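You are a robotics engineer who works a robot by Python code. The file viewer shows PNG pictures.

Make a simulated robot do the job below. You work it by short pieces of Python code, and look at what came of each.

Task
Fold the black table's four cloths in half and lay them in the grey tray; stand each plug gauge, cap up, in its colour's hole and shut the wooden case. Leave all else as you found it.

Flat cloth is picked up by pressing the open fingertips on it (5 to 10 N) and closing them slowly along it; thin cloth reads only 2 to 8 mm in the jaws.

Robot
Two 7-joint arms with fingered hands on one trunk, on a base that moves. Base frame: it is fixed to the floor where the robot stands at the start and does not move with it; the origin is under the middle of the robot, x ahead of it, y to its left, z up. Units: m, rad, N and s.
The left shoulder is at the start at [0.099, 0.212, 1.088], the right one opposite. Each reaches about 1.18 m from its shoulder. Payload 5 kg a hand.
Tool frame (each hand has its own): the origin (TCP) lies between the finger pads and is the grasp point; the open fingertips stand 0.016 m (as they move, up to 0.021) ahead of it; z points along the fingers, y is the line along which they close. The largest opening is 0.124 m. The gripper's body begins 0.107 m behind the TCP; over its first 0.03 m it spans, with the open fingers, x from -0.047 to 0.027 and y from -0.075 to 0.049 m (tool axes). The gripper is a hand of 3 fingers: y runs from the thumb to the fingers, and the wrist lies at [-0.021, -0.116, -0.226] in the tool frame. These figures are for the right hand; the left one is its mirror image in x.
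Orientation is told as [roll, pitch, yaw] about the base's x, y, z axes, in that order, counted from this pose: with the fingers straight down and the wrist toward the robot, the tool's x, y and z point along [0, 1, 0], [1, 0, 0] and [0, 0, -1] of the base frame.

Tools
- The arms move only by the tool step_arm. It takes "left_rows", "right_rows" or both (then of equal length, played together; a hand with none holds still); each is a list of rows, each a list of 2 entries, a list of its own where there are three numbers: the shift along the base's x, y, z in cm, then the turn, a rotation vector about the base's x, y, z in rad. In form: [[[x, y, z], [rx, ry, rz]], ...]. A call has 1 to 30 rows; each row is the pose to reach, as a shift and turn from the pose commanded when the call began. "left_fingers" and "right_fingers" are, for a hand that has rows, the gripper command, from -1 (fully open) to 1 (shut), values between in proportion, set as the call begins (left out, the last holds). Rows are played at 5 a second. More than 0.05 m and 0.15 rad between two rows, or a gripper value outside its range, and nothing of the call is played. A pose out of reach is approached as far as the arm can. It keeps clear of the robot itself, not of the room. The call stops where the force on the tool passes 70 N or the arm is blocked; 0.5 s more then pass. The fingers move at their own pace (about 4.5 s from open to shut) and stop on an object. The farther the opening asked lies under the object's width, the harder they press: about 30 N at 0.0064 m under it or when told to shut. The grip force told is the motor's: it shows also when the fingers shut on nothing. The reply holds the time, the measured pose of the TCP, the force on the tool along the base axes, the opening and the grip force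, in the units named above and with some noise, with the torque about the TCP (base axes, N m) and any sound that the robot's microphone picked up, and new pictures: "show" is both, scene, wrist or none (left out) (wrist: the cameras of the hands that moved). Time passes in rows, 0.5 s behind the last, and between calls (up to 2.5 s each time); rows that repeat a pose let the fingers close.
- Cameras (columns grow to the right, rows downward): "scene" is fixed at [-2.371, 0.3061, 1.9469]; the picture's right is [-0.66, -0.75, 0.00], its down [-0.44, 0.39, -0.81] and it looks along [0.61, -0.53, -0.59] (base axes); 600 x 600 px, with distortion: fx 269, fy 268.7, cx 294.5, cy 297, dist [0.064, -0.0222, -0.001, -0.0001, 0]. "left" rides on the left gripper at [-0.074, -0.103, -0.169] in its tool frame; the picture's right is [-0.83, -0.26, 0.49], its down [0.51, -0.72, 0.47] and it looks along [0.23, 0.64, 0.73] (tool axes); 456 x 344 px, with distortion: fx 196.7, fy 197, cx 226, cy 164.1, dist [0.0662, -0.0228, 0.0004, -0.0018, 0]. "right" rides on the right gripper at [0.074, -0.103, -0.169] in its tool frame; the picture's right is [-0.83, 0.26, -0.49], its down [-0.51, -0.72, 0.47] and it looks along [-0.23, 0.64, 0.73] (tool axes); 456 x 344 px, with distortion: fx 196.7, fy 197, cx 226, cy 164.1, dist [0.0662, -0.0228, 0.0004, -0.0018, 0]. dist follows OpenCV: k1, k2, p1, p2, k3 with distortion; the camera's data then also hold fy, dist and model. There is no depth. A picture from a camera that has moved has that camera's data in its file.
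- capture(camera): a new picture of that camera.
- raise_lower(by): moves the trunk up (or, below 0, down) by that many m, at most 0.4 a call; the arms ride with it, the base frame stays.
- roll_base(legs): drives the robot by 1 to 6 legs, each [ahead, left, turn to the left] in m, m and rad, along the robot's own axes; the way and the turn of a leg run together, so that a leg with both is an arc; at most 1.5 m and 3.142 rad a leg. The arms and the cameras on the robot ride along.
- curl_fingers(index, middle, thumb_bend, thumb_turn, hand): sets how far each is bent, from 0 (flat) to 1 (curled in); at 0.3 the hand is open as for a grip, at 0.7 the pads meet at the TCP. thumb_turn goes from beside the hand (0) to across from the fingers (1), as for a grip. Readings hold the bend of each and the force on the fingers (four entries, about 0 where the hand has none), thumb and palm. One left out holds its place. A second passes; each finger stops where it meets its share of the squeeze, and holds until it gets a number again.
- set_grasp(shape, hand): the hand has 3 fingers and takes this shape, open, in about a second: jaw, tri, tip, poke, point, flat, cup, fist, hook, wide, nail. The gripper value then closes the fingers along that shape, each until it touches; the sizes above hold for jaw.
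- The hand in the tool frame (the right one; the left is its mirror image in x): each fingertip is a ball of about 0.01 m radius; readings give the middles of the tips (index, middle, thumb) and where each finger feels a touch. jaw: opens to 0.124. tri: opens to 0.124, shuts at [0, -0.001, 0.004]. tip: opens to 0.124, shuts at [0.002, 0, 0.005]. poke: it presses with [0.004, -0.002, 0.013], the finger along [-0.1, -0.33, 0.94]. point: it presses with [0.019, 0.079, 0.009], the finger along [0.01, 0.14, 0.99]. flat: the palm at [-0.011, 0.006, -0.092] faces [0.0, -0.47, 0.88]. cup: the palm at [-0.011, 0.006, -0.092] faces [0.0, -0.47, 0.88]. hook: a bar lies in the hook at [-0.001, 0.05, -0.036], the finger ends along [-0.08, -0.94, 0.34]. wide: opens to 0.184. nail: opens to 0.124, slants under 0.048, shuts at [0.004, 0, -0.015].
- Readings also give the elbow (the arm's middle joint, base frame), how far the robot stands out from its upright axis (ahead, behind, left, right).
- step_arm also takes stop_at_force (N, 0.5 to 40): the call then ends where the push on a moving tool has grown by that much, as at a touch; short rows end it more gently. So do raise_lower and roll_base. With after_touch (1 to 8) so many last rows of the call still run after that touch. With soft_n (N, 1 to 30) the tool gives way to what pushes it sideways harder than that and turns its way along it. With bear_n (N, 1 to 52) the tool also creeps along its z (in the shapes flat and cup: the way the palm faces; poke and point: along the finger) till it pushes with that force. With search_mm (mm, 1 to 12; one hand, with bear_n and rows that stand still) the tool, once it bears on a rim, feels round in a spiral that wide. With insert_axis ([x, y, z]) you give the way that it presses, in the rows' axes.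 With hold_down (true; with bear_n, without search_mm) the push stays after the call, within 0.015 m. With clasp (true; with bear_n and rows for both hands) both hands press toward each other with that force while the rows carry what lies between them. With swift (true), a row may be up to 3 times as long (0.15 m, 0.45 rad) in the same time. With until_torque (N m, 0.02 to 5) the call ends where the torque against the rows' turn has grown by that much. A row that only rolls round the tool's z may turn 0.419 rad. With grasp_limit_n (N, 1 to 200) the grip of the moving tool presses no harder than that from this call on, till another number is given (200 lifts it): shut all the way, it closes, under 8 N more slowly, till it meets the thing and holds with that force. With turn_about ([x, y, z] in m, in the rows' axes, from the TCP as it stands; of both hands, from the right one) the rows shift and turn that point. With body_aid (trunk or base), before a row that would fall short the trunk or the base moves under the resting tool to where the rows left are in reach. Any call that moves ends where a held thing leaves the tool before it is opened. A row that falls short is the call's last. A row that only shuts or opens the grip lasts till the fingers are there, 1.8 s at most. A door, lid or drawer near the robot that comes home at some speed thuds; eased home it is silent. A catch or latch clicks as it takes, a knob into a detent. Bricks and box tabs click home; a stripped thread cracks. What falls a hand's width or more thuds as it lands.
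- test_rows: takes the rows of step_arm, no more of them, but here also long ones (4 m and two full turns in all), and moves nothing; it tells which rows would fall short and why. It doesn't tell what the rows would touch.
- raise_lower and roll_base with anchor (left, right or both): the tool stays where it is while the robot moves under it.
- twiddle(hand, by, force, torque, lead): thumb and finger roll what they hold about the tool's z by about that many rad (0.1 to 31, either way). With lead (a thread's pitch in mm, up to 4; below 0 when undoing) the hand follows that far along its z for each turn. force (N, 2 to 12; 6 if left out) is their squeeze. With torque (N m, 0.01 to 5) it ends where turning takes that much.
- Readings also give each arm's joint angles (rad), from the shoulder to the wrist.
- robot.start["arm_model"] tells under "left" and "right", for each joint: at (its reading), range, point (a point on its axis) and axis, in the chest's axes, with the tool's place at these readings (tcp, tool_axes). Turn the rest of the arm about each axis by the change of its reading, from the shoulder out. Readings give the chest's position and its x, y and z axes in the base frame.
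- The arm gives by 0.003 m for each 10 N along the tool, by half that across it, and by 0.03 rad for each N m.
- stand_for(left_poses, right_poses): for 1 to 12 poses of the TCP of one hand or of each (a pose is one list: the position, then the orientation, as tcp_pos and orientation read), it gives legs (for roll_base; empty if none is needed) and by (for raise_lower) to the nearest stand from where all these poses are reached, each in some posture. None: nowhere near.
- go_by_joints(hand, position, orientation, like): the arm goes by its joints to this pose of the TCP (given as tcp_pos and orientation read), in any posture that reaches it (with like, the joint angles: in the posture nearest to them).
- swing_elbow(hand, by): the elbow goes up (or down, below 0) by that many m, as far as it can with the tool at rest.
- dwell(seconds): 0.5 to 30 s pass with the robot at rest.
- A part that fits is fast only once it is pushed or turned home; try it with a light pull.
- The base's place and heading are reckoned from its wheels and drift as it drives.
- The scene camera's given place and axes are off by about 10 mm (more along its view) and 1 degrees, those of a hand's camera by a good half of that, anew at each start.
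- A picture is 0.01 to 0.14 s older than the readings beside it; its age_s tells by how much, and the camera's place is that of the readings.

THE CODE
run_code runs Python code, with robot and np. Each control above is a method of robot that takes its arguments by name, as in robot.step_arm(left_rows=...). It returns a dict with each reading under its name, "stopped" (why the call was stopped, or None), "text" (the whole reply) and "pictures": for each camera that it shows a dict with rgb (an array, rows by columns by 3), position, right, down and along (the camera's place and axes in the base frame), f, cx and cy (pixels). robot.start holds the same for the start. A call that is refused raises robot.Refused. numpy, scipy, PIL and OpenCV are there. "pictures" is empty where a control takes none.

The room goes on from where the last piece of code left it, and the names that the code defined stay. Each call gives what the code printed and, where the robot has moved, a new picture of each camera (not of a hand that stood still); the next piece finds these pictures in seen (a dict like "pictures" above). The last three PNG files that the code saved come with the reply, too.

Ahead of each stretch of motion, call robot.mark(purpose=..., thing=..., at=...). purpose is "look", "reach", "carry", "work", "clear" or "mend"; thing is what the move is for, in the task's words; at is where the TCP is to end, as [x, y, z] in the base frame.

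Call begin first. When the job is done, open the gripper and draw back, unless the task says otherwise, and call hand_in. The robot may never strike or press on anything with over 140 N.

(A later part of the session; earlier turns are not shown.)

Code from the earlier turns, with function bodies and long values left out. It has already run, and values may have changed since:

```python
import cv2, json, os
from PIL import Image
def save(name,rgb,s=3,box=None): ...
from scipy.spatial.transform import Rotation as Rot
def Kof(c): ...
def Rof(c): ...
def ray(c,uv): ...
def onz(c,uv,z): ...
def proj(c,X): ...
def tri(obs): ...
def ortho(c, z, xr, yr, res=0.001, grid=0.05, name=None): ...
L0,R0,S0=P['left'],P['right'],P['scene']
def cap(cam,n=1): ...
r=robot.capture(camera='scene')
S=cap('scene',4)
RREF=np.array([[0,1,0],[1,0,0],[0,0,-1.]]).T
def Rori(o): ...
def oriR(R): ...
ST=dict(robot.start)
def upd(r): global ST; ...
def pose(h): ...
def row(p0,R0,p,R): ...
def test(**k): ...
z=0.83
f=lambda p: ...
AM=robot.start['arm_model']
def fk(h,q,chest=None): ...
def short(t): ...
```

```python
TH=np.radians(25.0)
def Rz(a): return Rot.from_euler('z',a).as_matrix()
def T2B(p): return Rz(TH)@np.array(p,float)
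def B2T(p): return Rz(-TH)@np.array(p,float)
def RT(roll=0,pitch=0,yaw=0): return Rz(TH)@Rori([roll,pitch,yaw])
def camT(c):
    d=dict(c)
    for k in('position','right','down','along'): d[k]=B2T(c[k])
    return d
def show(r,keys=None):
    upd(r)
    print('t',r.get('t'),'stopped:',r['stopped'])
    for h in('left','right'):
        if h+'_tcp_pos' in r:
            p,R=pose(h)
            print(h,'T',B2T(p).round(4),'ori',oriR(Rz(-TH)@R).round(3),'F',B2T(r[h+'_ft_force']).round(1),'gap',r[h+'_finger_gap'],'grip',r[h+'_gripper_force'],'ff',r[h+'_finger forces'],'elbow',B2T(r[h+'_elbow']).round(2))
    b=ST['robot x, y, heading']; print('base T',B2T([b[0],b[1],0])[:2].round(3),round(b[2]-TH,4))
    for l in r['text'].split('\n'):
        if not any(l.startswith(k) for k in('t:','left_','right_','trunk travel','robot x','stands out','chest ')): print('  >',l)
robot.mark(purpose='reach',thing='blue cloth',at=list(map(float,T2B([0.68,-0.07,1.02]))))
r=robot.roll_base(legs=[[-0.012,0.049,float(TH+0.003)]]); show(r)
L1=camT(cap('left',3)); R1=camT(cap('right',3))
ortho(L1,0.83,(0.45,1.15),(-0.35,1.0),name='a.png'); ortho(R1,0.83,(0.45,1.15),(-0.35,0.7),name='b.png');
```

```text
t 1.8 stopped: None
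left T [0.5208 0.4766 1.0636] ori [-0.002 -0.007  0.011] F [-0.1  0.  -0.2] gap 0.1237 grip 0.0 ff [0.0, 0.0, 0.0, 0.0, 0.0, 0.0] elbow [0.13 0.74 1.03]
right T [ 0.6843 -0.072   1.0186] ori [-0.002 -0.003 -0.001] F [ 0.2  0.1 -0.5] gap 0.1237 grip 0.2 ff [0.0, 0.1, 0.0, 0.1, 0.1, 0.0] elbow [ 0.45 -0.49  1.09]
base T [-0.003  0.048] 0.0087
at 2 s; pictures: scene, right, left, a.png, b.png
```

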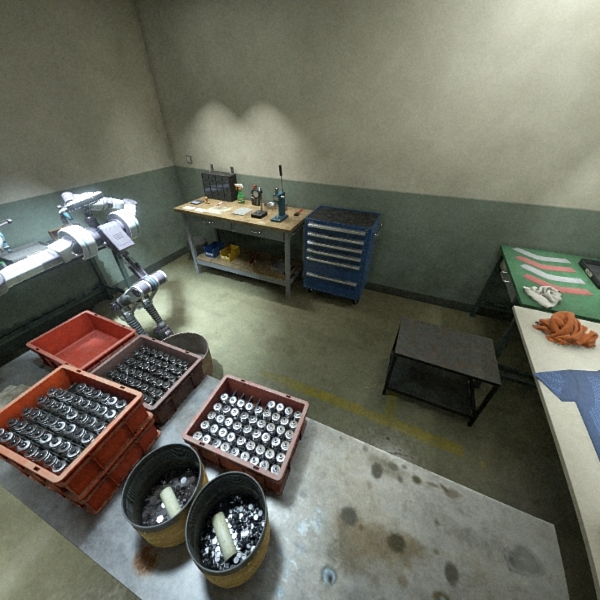

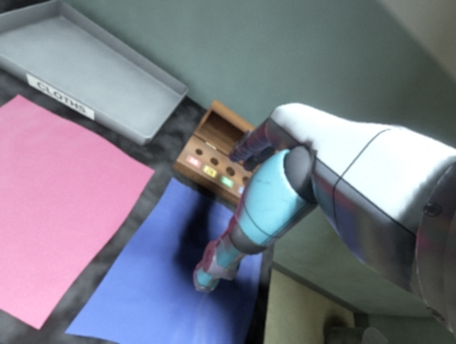

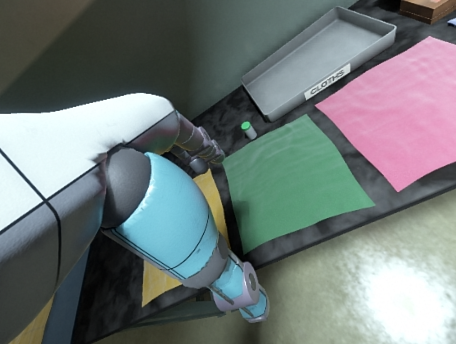

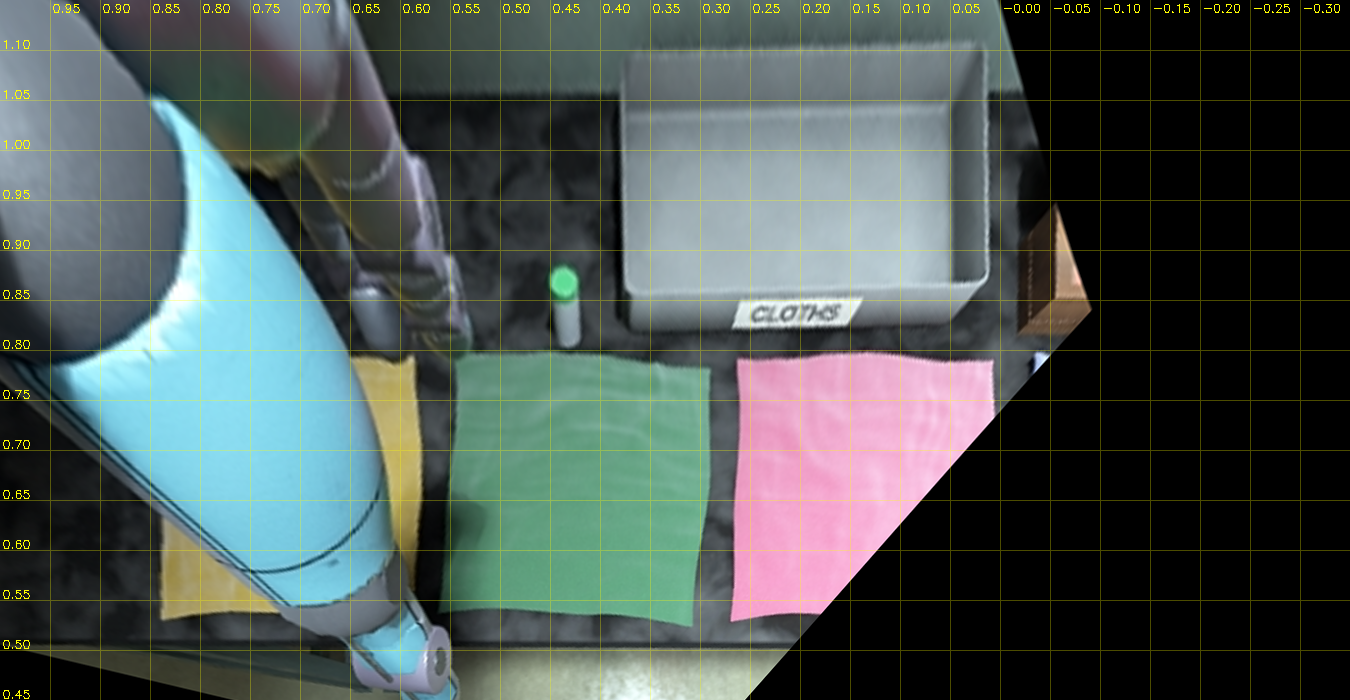

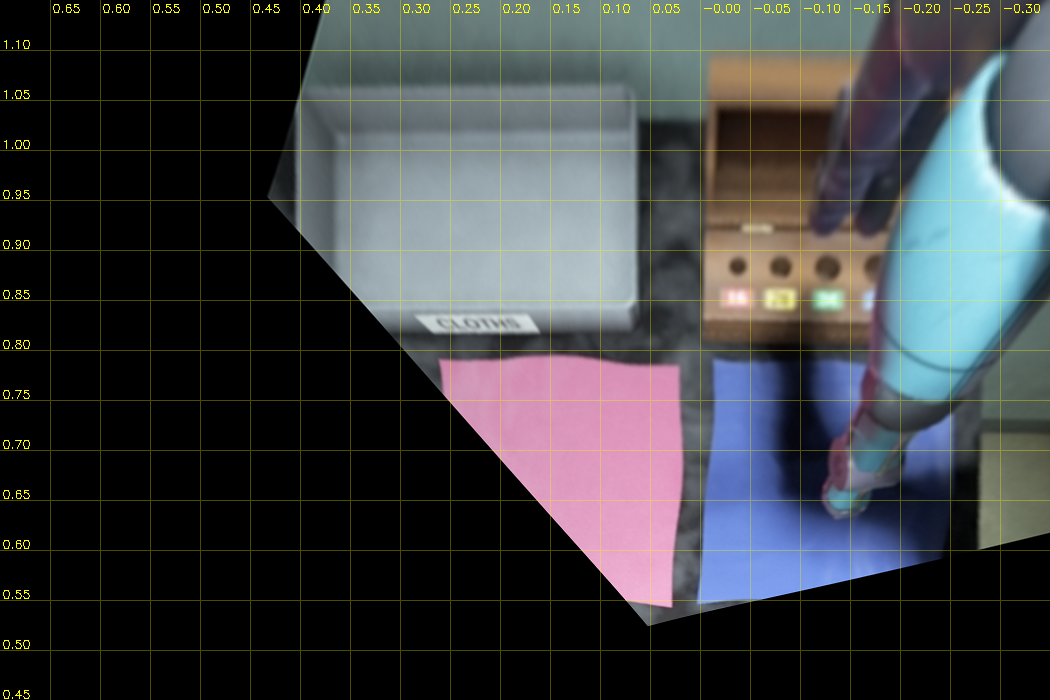

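```python
def zoom(c,name,box=None,s=3,grid=0,pts=None,gamma=1.0):
    rgb=np.asarray(c['rgb']).astype(np.uint8)
    if gamma!=1: rgb=(255*(rgb/255.)**gamma).astype(np.uint8)
    x0,y0,x1,y1=box or (0,0,rgb.shape[1],rgb.shape[0])
    im=cv2.resize(rgb[y0:y1,x0:x1],None,fx=s,fy=s,interpolation=cv2.INTER_CUBIC)
    if grid:
        for x in range((x0//grid+1)*grid,x1,grid):
            X=int((x-x0+.5)*s); cv2.line(im,(X,0),(X,8),(255,255,0),1); cv2.putText(im,str(x),(X+2,18),0,0.4,(255,255,0),1)
        for y in range((y0//grid+1)*grid,y1,grid):
            Y=int((y-y0+.5)*s); cv2.line(im,(0,Y),(8,Y),(255,255,0),1); cv2.putText(im,str(y),(10,Y+4),0,0.4,(255,255,0),1)
    if pts is not None:
        for u,v in np.atleast_2d(pts):
            cv2.drawMarker(im,(int(round((u-x0+.5)*s-.5)),int(round((v-y0+.5)*s-.5))),(255,0,0),cv2.MARKER_CROSS,9,1)
    if name: Image.fromarray(im).save(name)
    return im
zoom(L1,'a.png'); zoom(R1,'b.png');
```

```text
at 2 s; pictures: a.png, b.png
```

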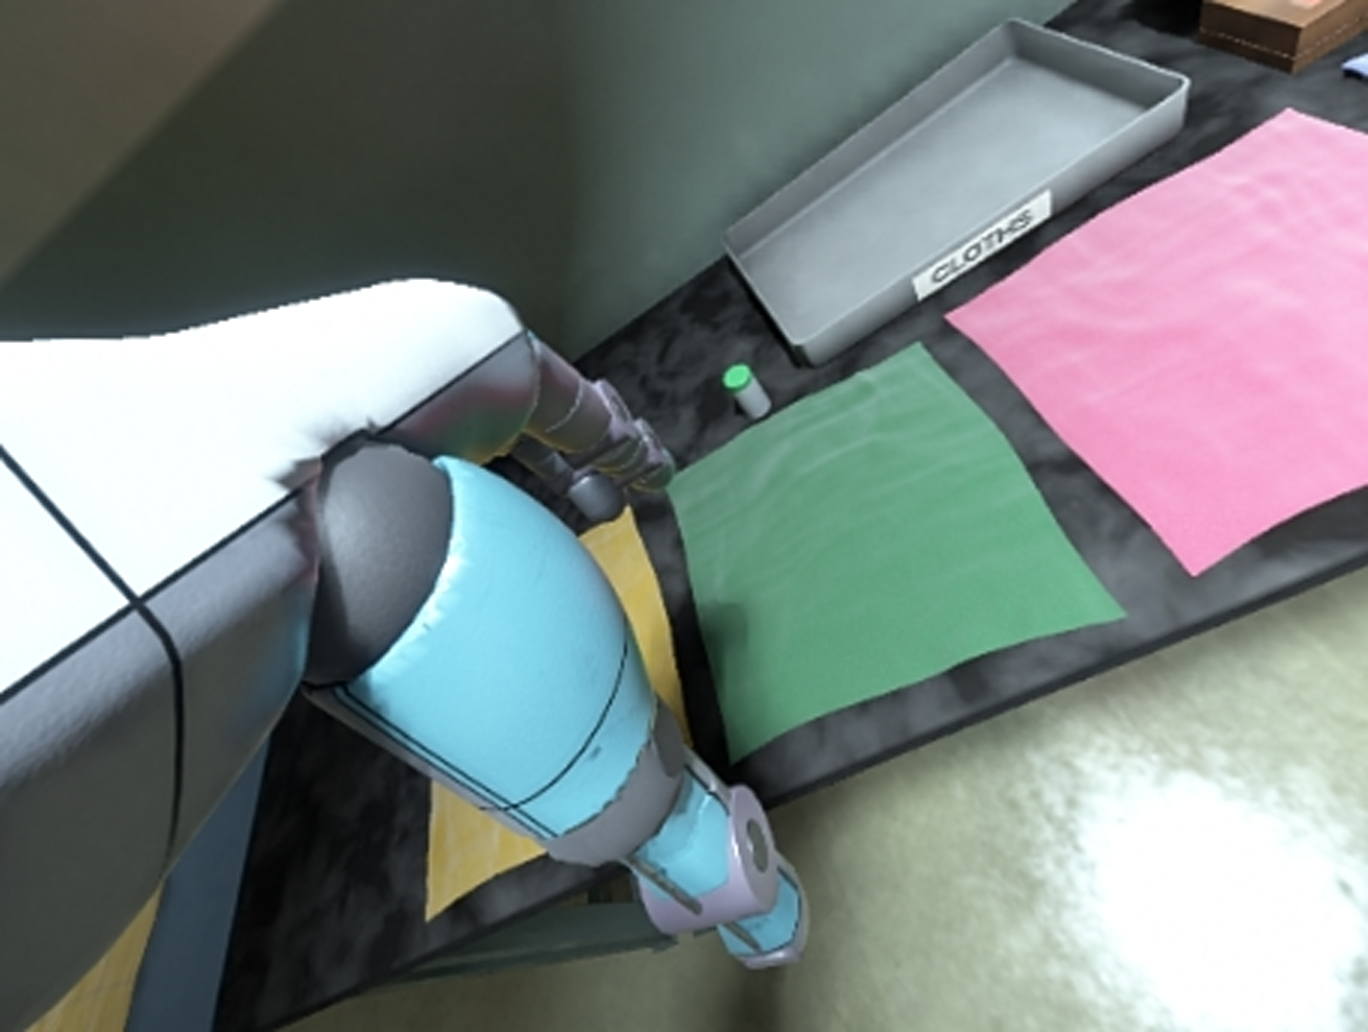

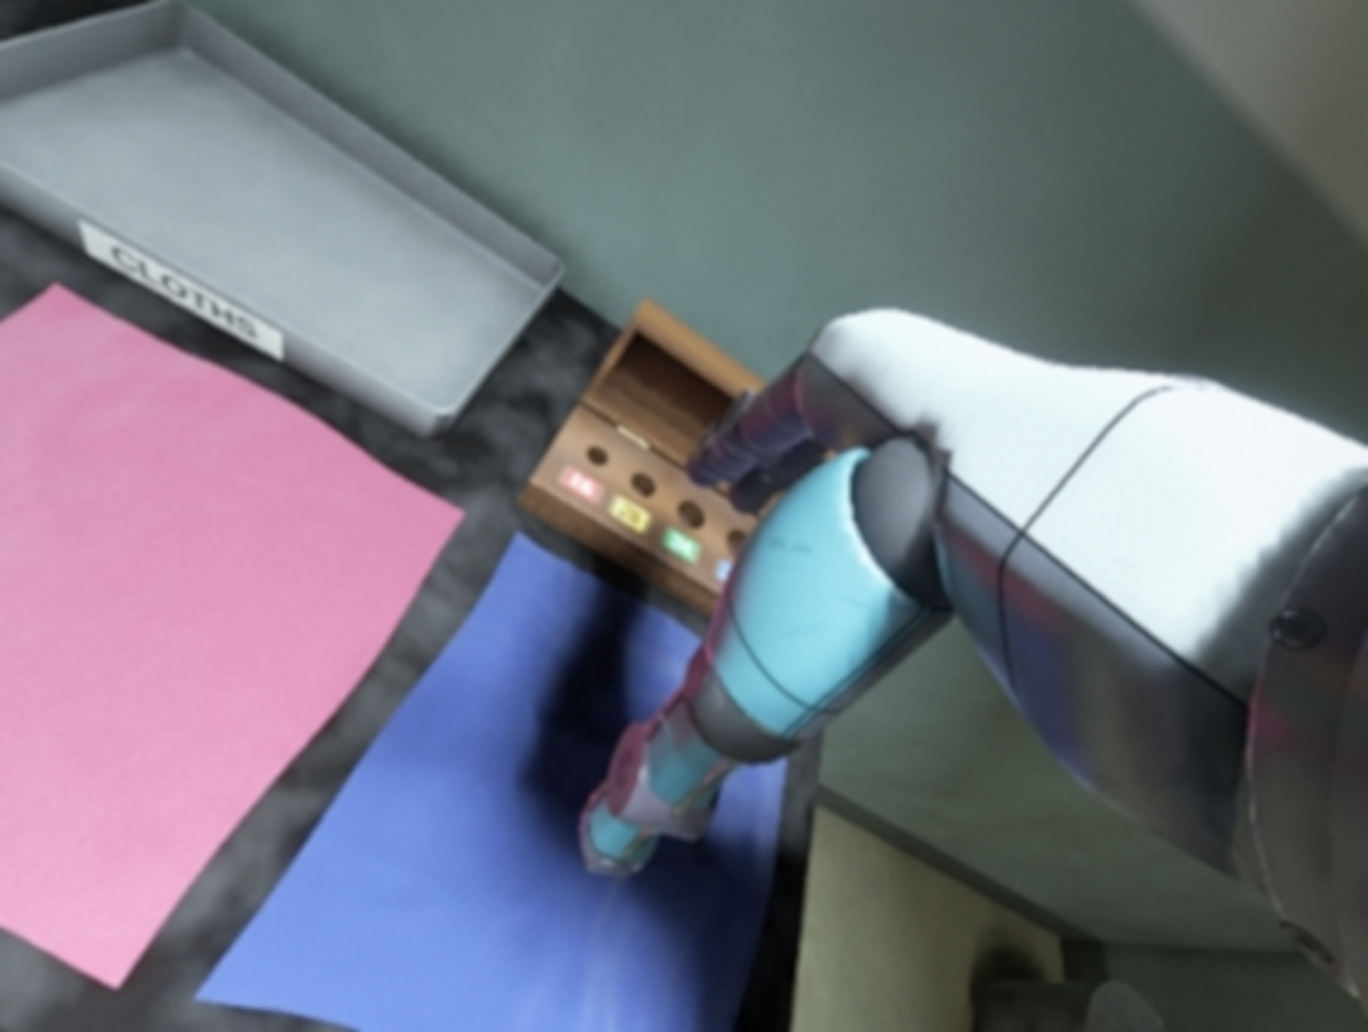

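```python
from scipy.optimize import least_squares
f3=lambda p:((p[0]+.5)/3-.5,(p[1]+.5)/3-.5)
VIEWS={}
def addview(name,c,hand,stand,obs,conv=f3): VIEWS[name]=dict(c=c,hand=hand,stand=stand,obs={k:conv(v) for k,v in obs.items()})
addview('L0',camT(L0),'left',0,dict(cbFR=(1082,206),cbFL=(868,443),cbNL=(1283,669),cpFR=(843,484),cpNR=(1258,720),hW=(948,198),hB=(905,247),hG=(868,293),hY=(834,334),hR=(802,372),tcaseFL=(835,443),gG=(426,889),lidR=(903,65)))
addview('R0',camT(R0),'right',0,dict(cbFR=(309,384),cbNR=(157,835),hW=(265,242),hB=(153,206),hG=(38,171),lidR=(364,79),tNR=(278,867),tFR=(411,169)))
addview('L1',L1,'left',1,dict(cpFR=(1290,108),cpFL=(945,317),cpNL=(1194,577),cgFR=(920,341),cgNR=(1127,615),cgNL=(732,765),cyNL=(426,921),cyFR=(630,505),gG=(737,377),tcaseFL=(1291,72),labTL=(913,279),labBL=(919,300),labTR=(1050,191),labBR=(1052,215),rFR=(1012,19),rFL=(725,241),rNL=(797,347),rNR=(1188,80)))
addview('R1',R1,'right',1,dict(cpFL=(55,283),cpFR=(464,514),cpNR=(119,990),cbFL=(519,532),cbNL=(194,999),hR=(597,455),hY=(643,484),hG=(691,513),labTL=(78,221),labBL=(85,251),labTR=(284,333),labBR=(283,360),rFR=(563,270),rNR=(445,417),rFL=(178,-2)))
def corr(c,m,dv=np.zeros(6),sb=np.zeros(3)):
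    R=Rof(c); p=np.array(c['position'],float)+R.T@m[3:]+dv[3:]
    R2=(Rot.from_rotvec(dv[:3]).as_matrix()@R.T@Rot.from_rotvec(m[:3]).as_matrix())
    Q=Rz(sb[2]); p=Q@p+np.array([sb[0],sb[1],0]); R2=Q@R2
    d=dict(c); d['position']=p; d['right'],d['down'],d['along']=R2.T; return d
def BA(refstand,views=None,zt_prior=(0.835,0.02),sig=0.5,verbose=True):
    V={k:VIEWS[k] for k in (views or VIEWS)}
    names=sorted({k for v in V.values() for k in v['obs']}); stands=sorted({v['stand'] for v in V.values()}-{refstand})
    X0=[]
    for n in names:
        ob=[(v['c'],v['obs'][n]) for v in V.values() if n in v['obs']]
        X0.append(onz(*ob[0],0.835 if n[0] in 'ct' else 0.865))
    nv=len(V); x0=np.concatenate([np.zeros(12+6*nv+3*len(stands)),[0.835,0.865,0.865],np.ravel(X0)])
    def un(x):
        m={'left':x[:6],'right':x[6:12]}; dv=dict(zip(V,x[12:12+6*nv].reshape(-1,6))); i=12+6*nv
        sb=dict(zip(stands,x[i:i+3*len(stands)].reshape(-1,3))); sb[refstand]=np.zeros(3); i+=3*len(stands)
        return m,dv,sb,x[i:i+3],dict(zip(names,x[i+3:].reshape(-1,3)))
    def res(x,parts=False):
        m,dv,sb,zs,X=un(x); out=[]; pr={}
        for k,v in V.items():
            c=corr(v['c'],m[v['hand']],dv[k],sb[v['stand']]); ns=list(v['obs'])
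            e=proj(c,[X[n] for n in ns])-np.array([v['obs'][n] for n in ns]); out.append(e.ravel()/sig); pr[k]=dict(zip(ns,e.round(1).tolist()))
            out+= [dv[k][:3]/0.003,dv[k][3:]/0.0015]
        for h in m: out+=[m[h][:3]/0.008,m[h][3:]/0.004]
        for s in stands: out.append(sb[s]/[0.015,0.015,0.015])
        out.append([(zs[0]-zt_prior[0])/zt_prior[1],(zs[1]-0.865)/0.05,(zs[2]-0.865)/0.05])
        for n in names:
            if n[0]=='c': out.append([(X[n][2]-zs[0]-0.002)/0.001])
            elif n[0]=='t': out.append([(X[n][2]-zs[0])/0.001])
            elif n[0]=='h': out.append([(X[n][2]-zs[1])/0.0003])
            elif n[0]=='r': out.append([(X[n][2]-zs[2])/0.001])
            else: out.append([(X[n][2]-0.87)/0.2])
        return pr if parts else np.concatenate(out)
    s=least_squares(res,x0,loss='soft_l1',f_scale=2,x_scale=0.01); m,dv,sb,zs,X=un(s.x)
    if verbose:
        print('cost',s.cost,'zs',zs.round(4)); print({h:m[h].round(4).tolist() for h in m}); print('stands',{k:v.round(4).tolist() for k,v in sb.items()})
        print({k:v.round(4).tolist() for k,v in dv.items()})
        for k,e in res(s.x,True).items(): print(k,{n:a for n,a in e.items() if np.hypot(*a)>0.8})
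        for n in names: print(n,X[n].round(4))
    return m,dv,sb,zs,X
M,DV,SB,ZS,X=BA(1)
```

```text
cost 43.707464316294775 zs [0.8216 0.853  0.8585]
{'left': [-0.0031, -0.0085, 0.0065, 0.0015, 0.001, 0.0113], 'right': [0.002, 0.0009, -0.0055, 0.0033, -0.0005, -0.012]}
stands {0: [0.0051, -0.0001, -0.003], 1: [0.0, 0.0, 0.0]}
{'L0': [-0.0007, 0.0005, 0.0008, -0.0001, -0.0, -0.0005], 'R0': [0.0017, 0.0007, -0.0012, 0.0002, 0.0, -0.0008], 'L1': [0.0024, -0.0002, -0.0007, 0.0005, 0.0002, -0.0004], 'R1': [-0.0017, -0.0015, 0.0019, -0.0006, -0.0002, 0.002]}
L0 {'hB': [0.4, 0.7], 'lidR': [-2.1, -2.3]}
R0 {'lidR': [-0.5, 1.6]}
L1 {'rFR': [0.6, 0.6], 'rFL': [-0.2, -0.8], 'rNR': [0.5, 1.1]}
R1 {'rNR': [0.4, -0.7]}
cbFL [ 0.7959 -0.0159  0.8235]
cbFR [ 0.7835 -0.2642  0.8238]
cbNL [5.381e-01 4.000e-04 8.239e-01]
cbNR [ 0.5313 -0.2485  0.8236]
cgFR [0.7832 0.2984 0.8236]
cgNL [0.5433 0.5682 0.8236]
cgNR [0.5297 0.3166 0.8236]
cpFL [0.7923 0.273  0.8239]
cpFR [0.7885 0.0225 0.8231]
cpNL [0.5339 0.2789 0.8236]
cpNR [0.5344 0.027  0.8233]
cyFR [0.799  0.5925 0.8236]
cyNL [0.5382 0.8491 0.8236]
gG [0.8167 0.4391 0.8706]
hB [ 0.8697 -0.1737  0.853 ]
hG [ 0.8702 -0.1245  0.8529]
hR [ 0.8708 -0.0361  0.853 ]
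hW [ 0.868  -0.2283  0.853 ]
hY [ 0.8703 -0.0783  0.853 ]
labBL [0.819  0.2787 0.8282]
labBR [0.8216 0.1665 0.8268]
labTL [0.8195 0.2782 0.8509]
labTR [0.8225 0.1671 0.8505]
lidR [ 0.9263 -0.2684  0.9453]
rFL [1.0288 0.3845 0.8581]
rFR [1.0311 0.0657 0.8586]
rNL [0.8207 0.3833 0.8585]
rNR [0.8262 0.0644 0.8589]
tFR [ 1.0422 -0.3051  0.8216]
tNR [ 0.5129 -0.2947  0.8216]
tcaseFL [ 0.8197 -0.0041  0.8215]
at 2 s; pictures: none, as the robot has not moved
```

```python
def VC(k): v=VIEWS[k]; return corr(v['c'],M[v['hand']],DV[k],SB[v['stand']])
print('wall foot',onz(VC('R0'),f3((356,547)),0).round(3),onz(VC('R0'),f3((720,583)),0).round(3),onz(VC('L0'),f3((1228,180)),0).round(3),onz(VC('R1'),f3((822,808)),0).round(3))
print('left table',[onz(VC('L1'),f3(p),0.822).round(3) for p in[(215,1030),(268,735),(125,1030),(165,880)]])
a=ortho(VC('L0'),0.8236,(0.48,0.85),(-0.32,0.35),res=0.0005,grid=0.05)
b=ortho(VC('R1'),0.8236,(0.48,0.85),(-0.32,0.35),res=0.0005,grid=0.05)
c=ortho(VC('R0'),0.8236,(0.48,0.85),(-0.32,0.35),res=0.0005,grid=0.05)
Image.fromarray(a).save('a.png');Image.fromarray(b).save('b.png');Image.fromarray(c).save('c.png')
for sp,yw in((0.09,0.1),(0.08,0.1),(0.07,0.1),(0.085,0.0),(0.07,0.0)):
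    W=lambda s:[(T2B((0.66,0.15+s*sp,0.95)),RT(0,0,-s*yw)),(T2B((0.66,0.15+s*sp,0.845)),RT(0,0,-s*yw)),(T2B((0.97,0.224+s*sp,1.0)),RT(0,-0.3,-s*yw)),(T2B((0.87,0.224+s*sp,0.86)),RT(0,-0.7,-s*yw))]
    print(sp,yw,short(test(left=W(1),right=W(-1))))
```

```text
wall foot [ 1.044 -0.336 -0.   ] [ 1.035 -1.182  0.   ] [ 1.048 -1.197  0.   ] [ 1.044 -0.979  0.   ]
left table [array([0.533, 1.095, 0.822]), array([0.792, 1.107, 0.822]), array([0.566, 1.238, 0.822]), array([0.691, 1.238, 0.822])]
0.09 0.1 every row is in reach
0.08 0.1 every row is in reach
0.07 0.1 every row is in reach
0.085 0.0 every row is in reach
0.07 0.0 every row is in reach
at 2 s; pictures: scene, a.png, b.png, c.png
```

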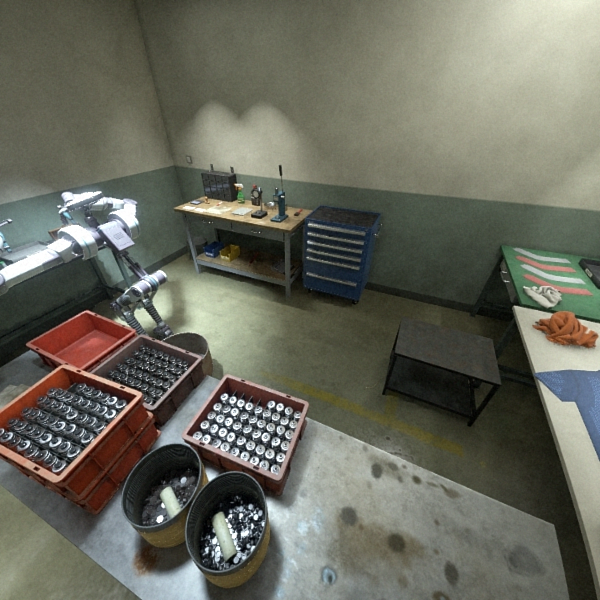

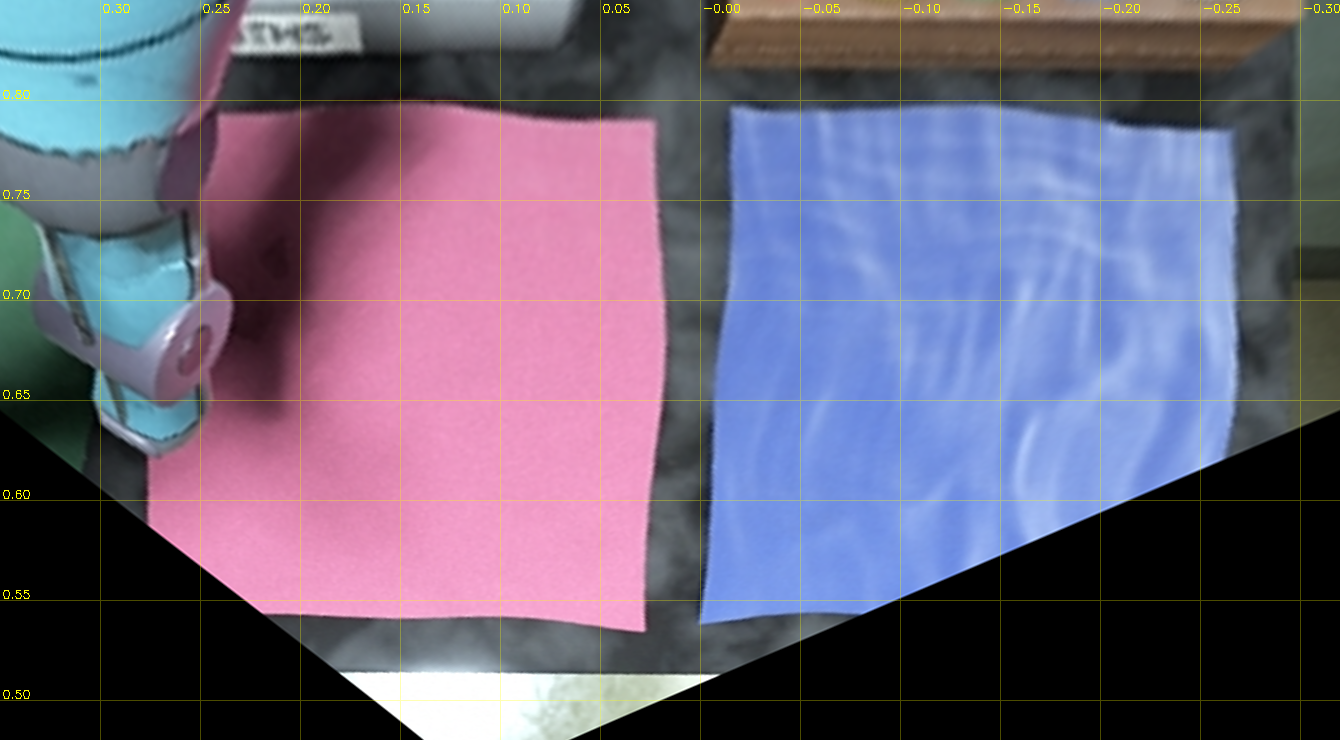

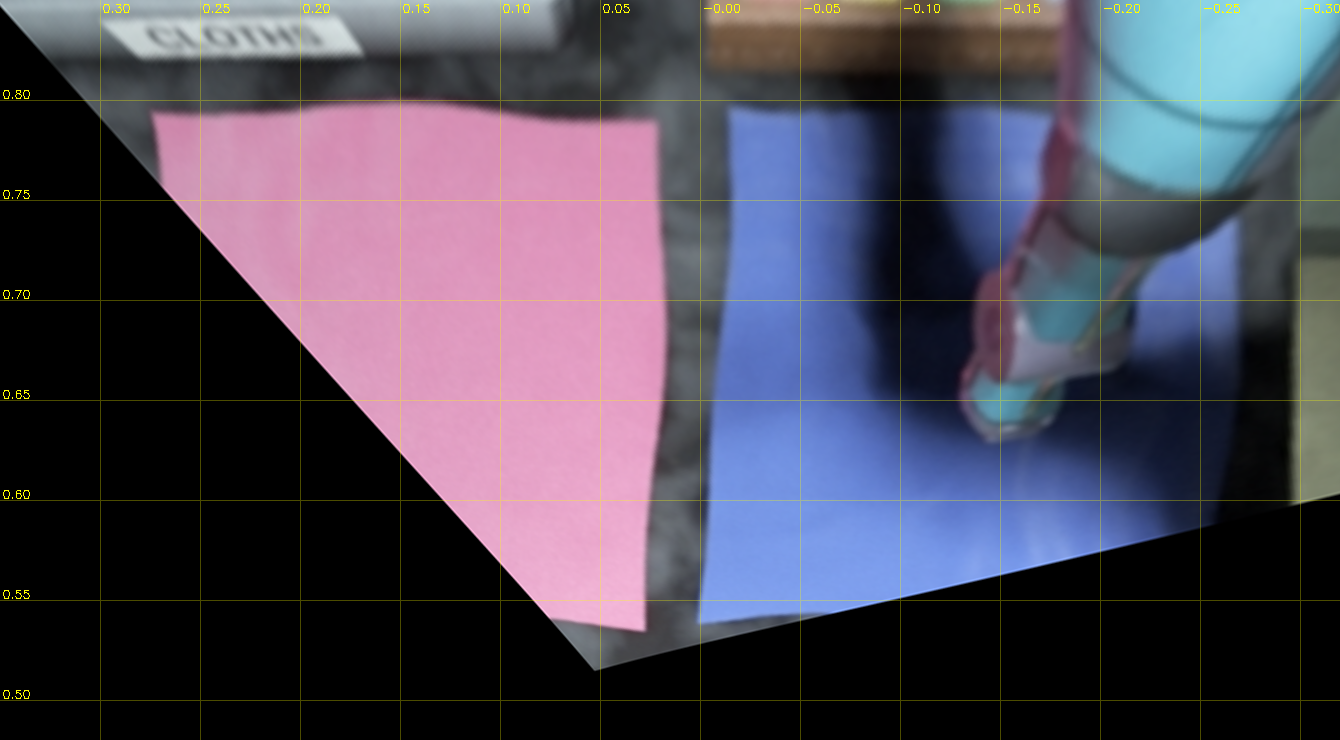

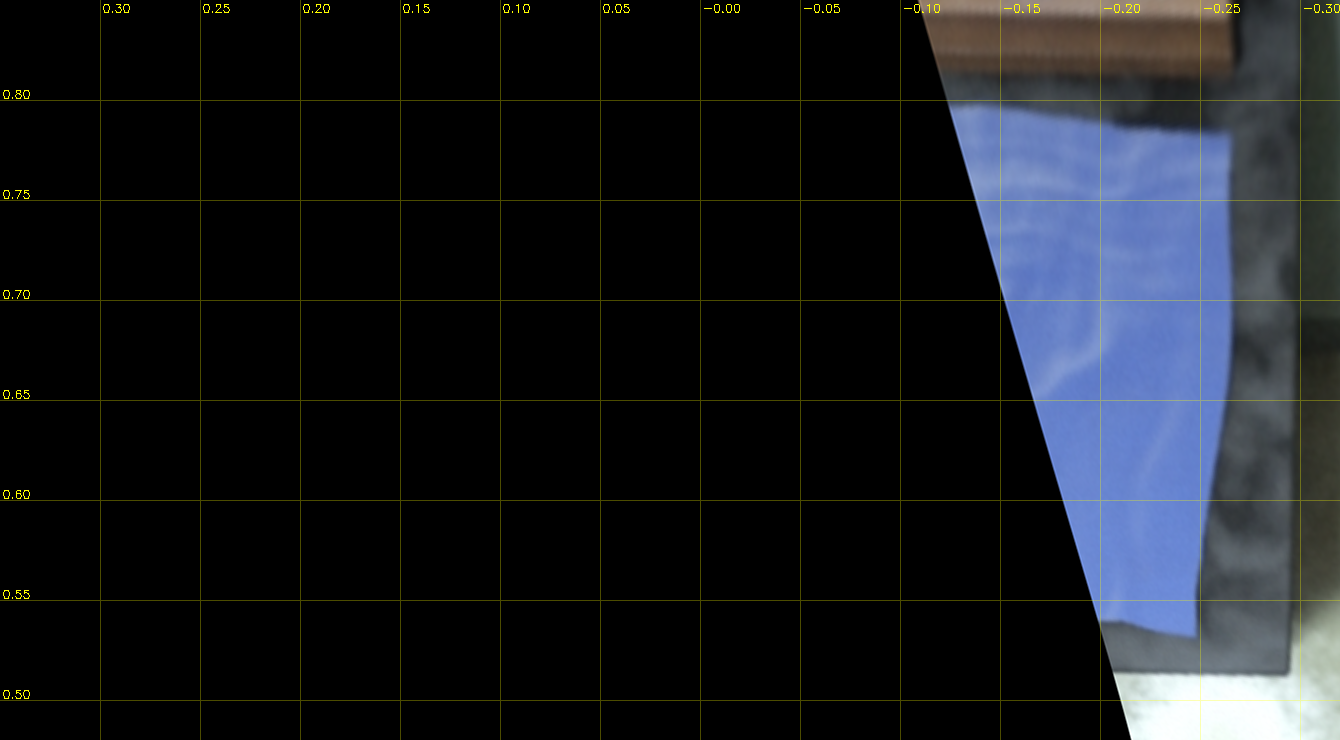

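```python
from scipy.interpolate import PchipInterpolator, CubicSpline
def path(h,wps,ts=None):
    p0,R0=pose(h)
    Y=[np.zeros(6)]+[np.r_[np.array(p)-p0,Rot.from_matrix(R@R0.T).as_rotvec()] for p,R in wps]
    Y=np.array(Y)
    if ts is None:
        d=np.maximum(np.linalg.norm(np.diff(Y[:,:3],axis=0),axis=1),np.linalg.norm(np.diff(Y[:,3:],axis=0),axis=1)/3)+1e-6
        ts=np.r_[0,np.cumsum(d)]/d.sum()
    return PchipInterpolator(ts,Y),ts
def mkrows(W,vmax=0.04,wmax=0.12,n=None,ease=0.6,hold=0):
    F={}; ts=None
    for h,w in W.items():
        F[h],t_=path(h,w,ts if ts is not None and len(ts)==len(w)+1 else None)
        if ts is None: ts=t_
    for N in ([n] if n else range(1,61)):
        s=np.arange(N+1)/N; s=(1-ease)*s+ease*(3*s*s-2*s**3)
        Y={h:F[h](s) for h in F}
        if n or all(np.linalg.norm(np.diff(y[:,:3],axis=0),axis=1).max()<=vmax and np.linalg.norm(np.diff(y[:,3:],axis=0),axis=1).max()<=wmax for y in Y.values()): break
    return {h+'_rows':[[(r[:3]*100).tolist(),r[3:].tolist()] for r in list(y[1:])+[y[-1]]*hold] for h,y in Y.items()}
LOG=[]
def mv(left=None,right=None,vmax=0.04,wmax=0.12,n=None,ease=0.6,hold=0,dry=False,quiet=False,**k):
    W={h:[(T2B(p),R) for p,R in w] for h,w in(('left',left),('right',right)) if w}
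    a=mkrows(W,vmax,wmax,n,ease,hold); N=len(list(a.values())[0])
    assert N<=30,N
    t=robot.test_rows(**a)['text']
    if dry: print(N,'rows',short(t)); return
    if 'every row is in reach' not in t: raise Exception(t)
    r=robot.step_arm(**a,**k); LOG.append(r); upd(r)
    if not quiet: show(r)
    return r
def mark(purpose,thing,at): robot.mark(purpose=purpose,thing=thing,at=[float(x) for x in T2B(at)])
def gval(gap): return float(np.clip(1-gap/0.062,-1,1))
def pT(h): return B2T(pose(h)[0])
mark('reach','blue cloth',(0.6615,-0.223,0.845))
mv(right=[((0.665,-0.215,0.95),RT(0,0,0.04)),((0.6615,-0.223,0.90),RT(0,0,0.057))],right_fingers=gval(0.06))
mark('reach','blue cloth',(0.669,-0.047,0.845))
r=robot.go_by_joints(hand='left',position=T2B((0.669,-0.03,0.96)).tolist(),orientation=oriR(RT(0,0,-0.143)).tolist(),like=[2.1,0.75,-1.16,2.0,1.14,-1.6,1.2]); show(r)
print(ST['left_joint angles'],ST['right_joint angles'],ST['right_fingertips'],ST['chest position'])
```

```text
t 3.9 stopped: None
left T [0.5199 0.4777 1.0635] ori [-0.002 -0.007  0.011] F [0.3 0.3 0.1] gap 0.1237 grip 0.1 ff [0.1, 0.0, 0.0, 0.0, 0.0, 0.0] elbow [0.13 0.74 1.03]
right T [ 0.6609 -0.2216  0.9009] ori [ 0.    -0.002  0.056] F [-0.2  0.1  0. ] gap 0.059 grip 0.0 ff [0.0, 0.0, 0.0, 0.0, 0.1, 0.1] elbow [ 0.29 -0.6   1.05]
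base T [-0.003  0.048] 0.0087
  > right joints allow a turn about the tool's z of: [1.92, -3.84]
t 8.9 stopped: None
left T [ 0.6687 -0.0296  0.9604] ori [-0.004  0.    -0.139] F [ 0.1  0.5 -0.2] gap 0.1237 grip 0.2 ff [0.1, 0.0, 0.0, 0.1, 0.0, 0.0] elbow [0.54 0.43 1.06]
right T [ 0.6608 -0.2216  0.9009] ori [ 0.    -0.002  0.056] F [-0.1  0.3 -0.2] gap 0.0595 grip 0.0 ff [0.0, 0.0, 0.0, 0.0, 0.1, 0.1] elbow [ 0.29 -0.6   1.05]
base T [-0.003  0.048] 0.0087
[2.107, 0.428, -1.251, 2.061, 0.976, -1.742, 1.328] [1.927, 1.237, -1.169, 2.262, 1.065, -1.361, 0.974] [[0.0076, 0.0402, 0.0053], [-0.0148, 0.0399, 0.0056], [-0.0001, -0.0409, 0.0025]] [0.052, 0.0796, 1.101]
at 9 s; pictures: scene, right, left
```

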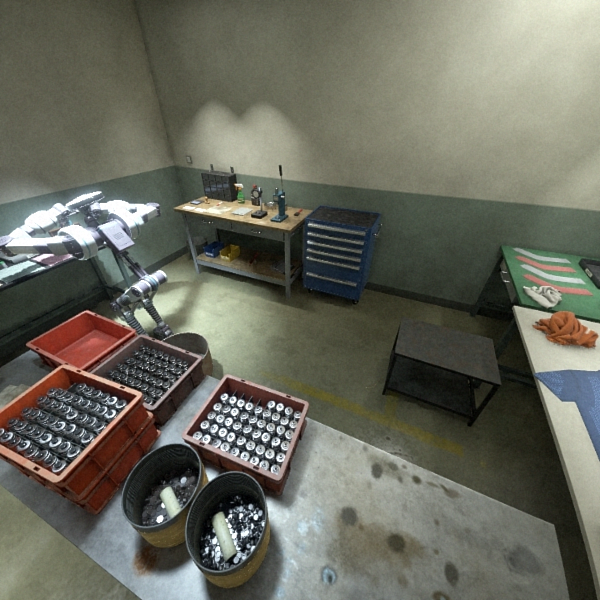

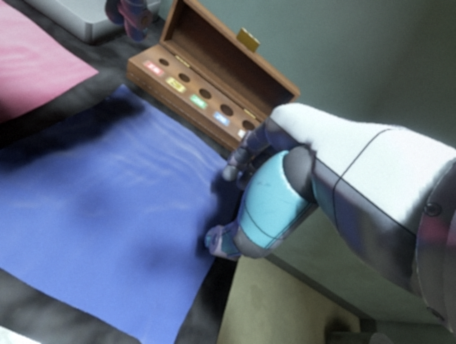

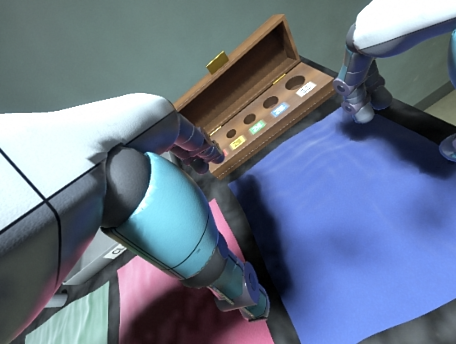

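```python
L2=camT(cap('left',3)); R2=camT(cap('right',3))
def pred(c,h,names): return proj(corr(c,M[h]),[X[n] for n in names])
ns=list(X)
zoom(L2,'a.png',pts=pred(L2,'left',ns)); zoom(R2,'b.png',pts=pred(R2,'right',ns));
```

```text
at 9 s; pictures: a.png, b.png
```

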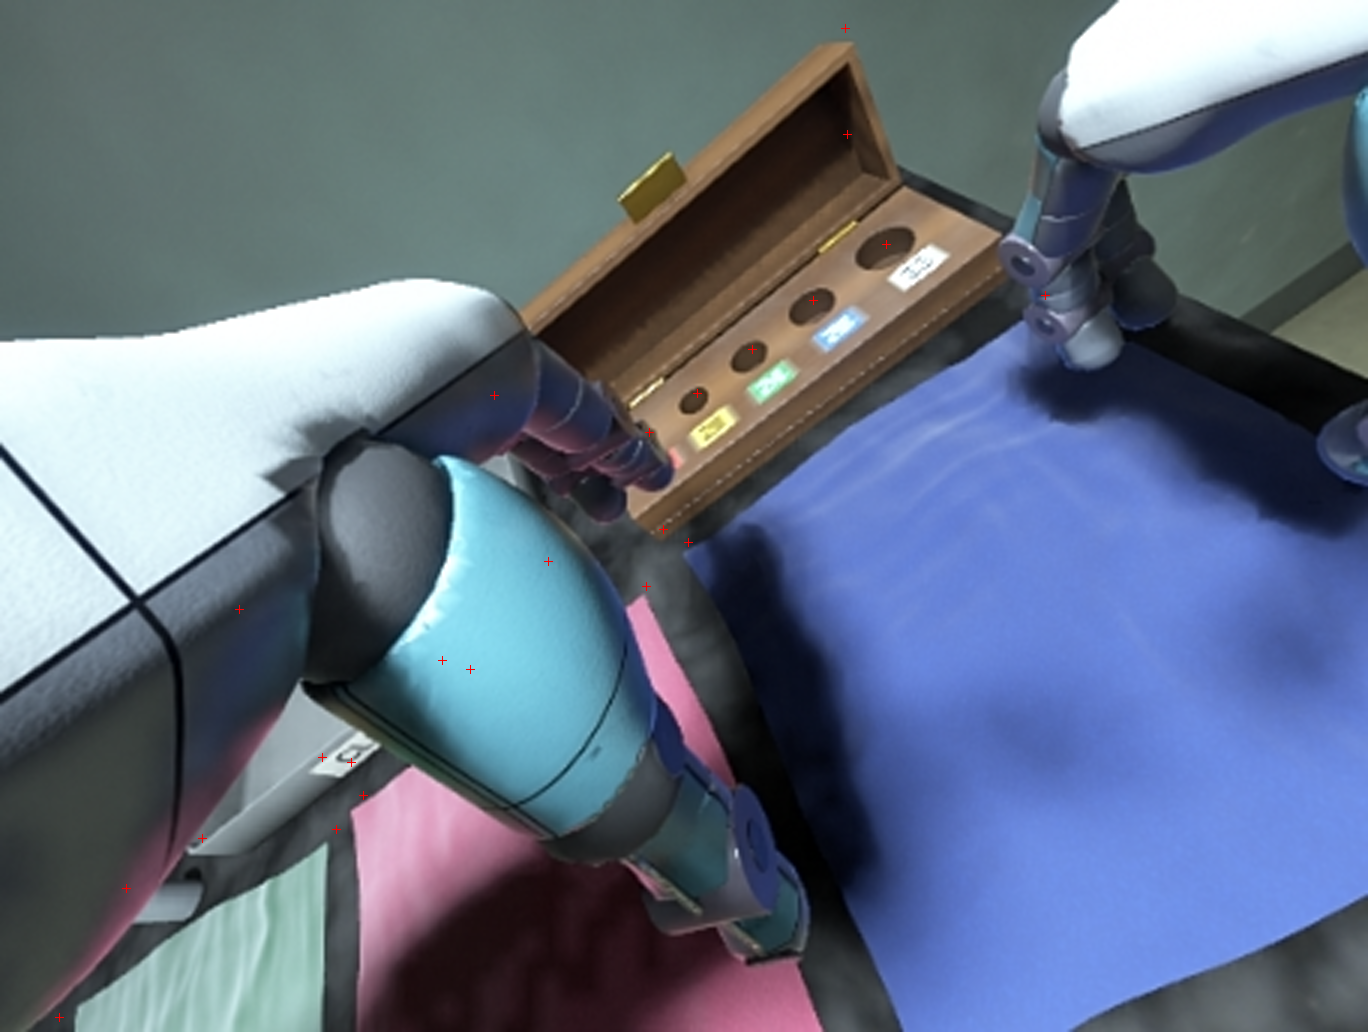

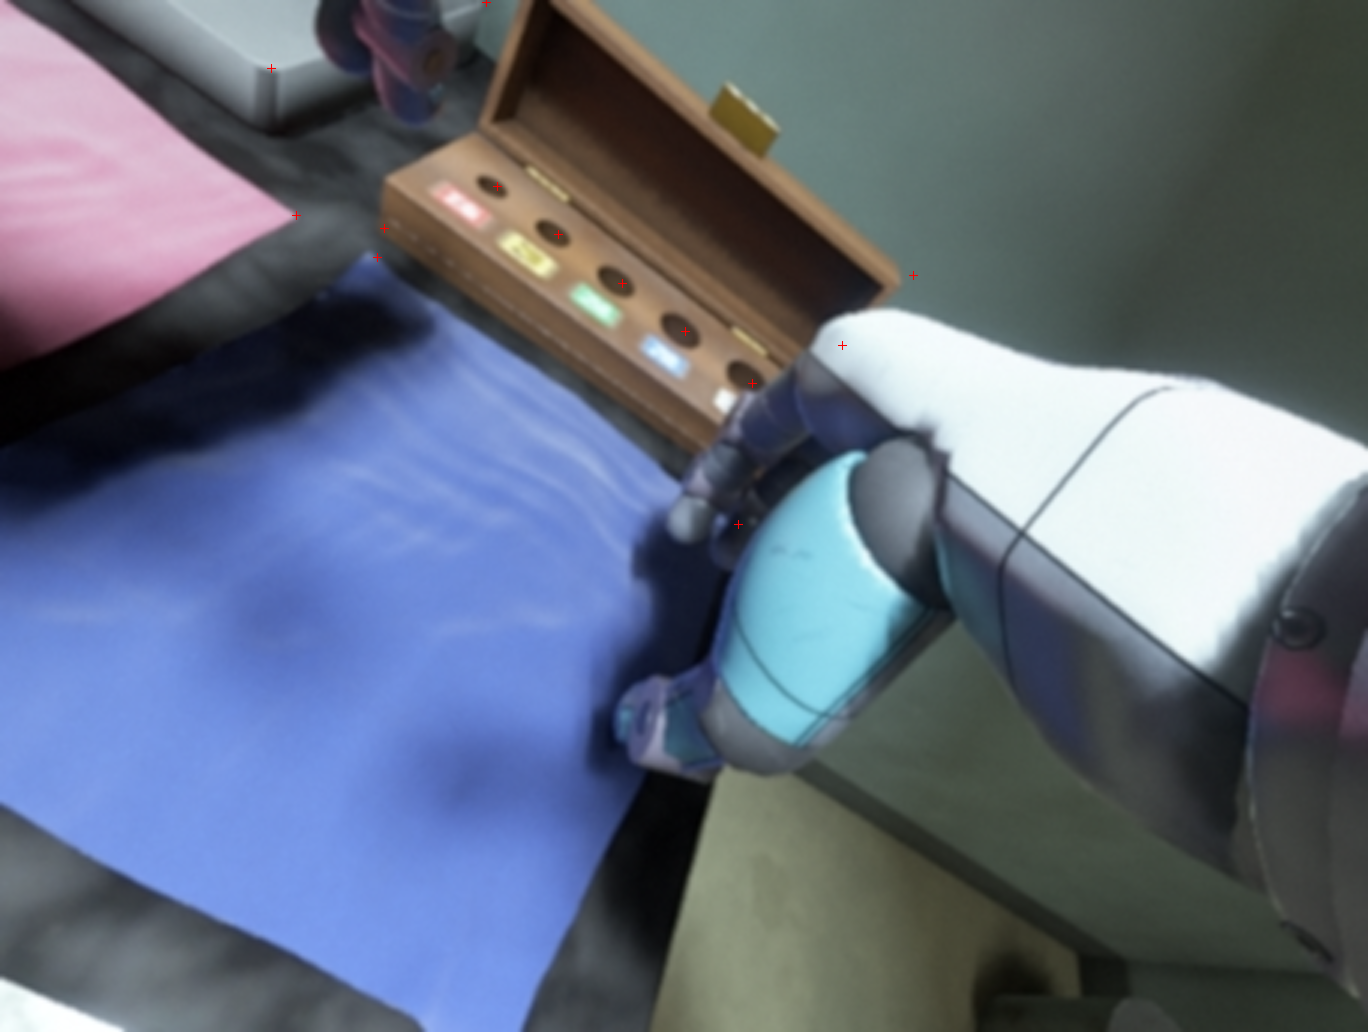

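```python
for k in('L0','R0'): VIEWS[k]['obs'].pop('lidR',None)
addview('L2',L2,'left',1,dict(hW=(885,248),hB=(811,306),hG=(749,355),hY=(693,400),cbFL=(684,553),cpFR=(645,595),cpFL=(351,809),cgFR=(328,842),tcaseFL=(659,540),labTL=(312,767),labBL=(341,776),cgFL=(75,1008)))
addview('R2',R2,'right',1,dict(hR=(492,186),hY=(553,233),hG=(616,281),hB=(680,329),cbFL=(368,253),cpFR=(296,216),tcaseFL=(382,226),rNR=(267,67)))
M,DV,SB,ZS,X=BA(1)
a=ortho(VC('L2'),ZS[0]+.002,(0.48,0.85),(-0.32,0.05),res=0.0005,grid=0.05)
b=ortho(VC('R2'),ZS[0]+.002,(0.48,0.85),(-0.32,0.05),res=0.0005,grid=0.05)
Image.fromarray(np.hstack([a,b])).save('a.png')
```

```text
cost 34.17795357956287 zs [0.8255 0.8573 0.8626]
{'left': [-0.0018, -0.0038, 0.0101, 0.0005, 0.0001, 0.0141], 'right': [0.0028, 0.0009, -0.0041, 0.002, 0.0007, -0.0165]}
stands {0: [0.0005, -0.0001, -0.0013], 1: [0.0, 0.0, 0.0]}
{'L0': [0.0008, 0.0003, 0.0007, 0.0001, -0.0001, -0.0], 'R0': [0.0008, -0.0004, -0.0006, -0.0001, 0.0001, 0.0003], 'L1': [0.0015, -0.0, -0.0018, -0.0001, -0.0001, -0.0001], 'R1': [-0.0009, 0.0, 0.0007, 0.0001, 0.0002, -0.0001], 'L2': [-0.0009, -0.0002, 0.0005, 0.0007, 0.0002, -0.0006], 'R2': [-0.0003, -0.0003, 0.0005, -0.0007, -0.0003, 0.0006]}
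L0 {}
R0 {}
L1 {'rFL': [-0.5, -0.8], 'rNR': [0.6, 0.9]}
R1 {'rNR': [0.3, -0.8]}
L2 {}
R2 {}
cbFL [ 0.7886 -0.0124  0.8284]
cbFR [ 0.7769 -0.2597  0.8274]
cbNL [0.5349 0.0032 0.8278]
cbNR [ 0.5247 -0.2447  0.8275]
cgFL [0.7966 0.5551 0.8275]
cgFR [0.7789 0.2969 0.8272]
cgNL [0.5438 0.5649 0.8275]
cgNR [0.5289 0.3168 0.8275]
cpFL [0.787  0.2725 0.8285]
cpFR [0.7833 0.0236 0.826 ]
cpNL [0.5328 0.2795 0.8275]
cpNR [0.5314 0.0295 0.8272]
cyFR [0.7956 0.587  0.8275]
cyNL [0.5404 0.8413 0.8275]
gG [0.8124 0.4359 0.8736]
hB [ 0.8619 -0.1693  0.8573]
hG [ 0.8622 -0.1205  0.8573]
hR [ 0.8627 -0.0337  0.8573]
hW [ 0.8603 -0.2237  0.8573]
hY [ 0.8623 -0.0751  0.8573]
labBL [0.8129 0.2778 0.8329]
labBR [0.8157 0.1669 0.8309]
labTL [0.8146 0.2774 0.8546]
labTR [0.8167 0.1676 0.8542]
rFL [1.0201 0.3814 0.8624]
rFR [1.0215 0.0665 0.8627]
rNL [0.8153 0.3809 0.8626]
rNR [0.8199 0.066  0.8629]
tFR [ 1.0366 -0.3003  0.8255]
tNR [ 0.5064 -0.2908  0.8255]
tcaseFL [ 0.8133 -0.002   0.8255]
at 9 s; pictures: a.png
```

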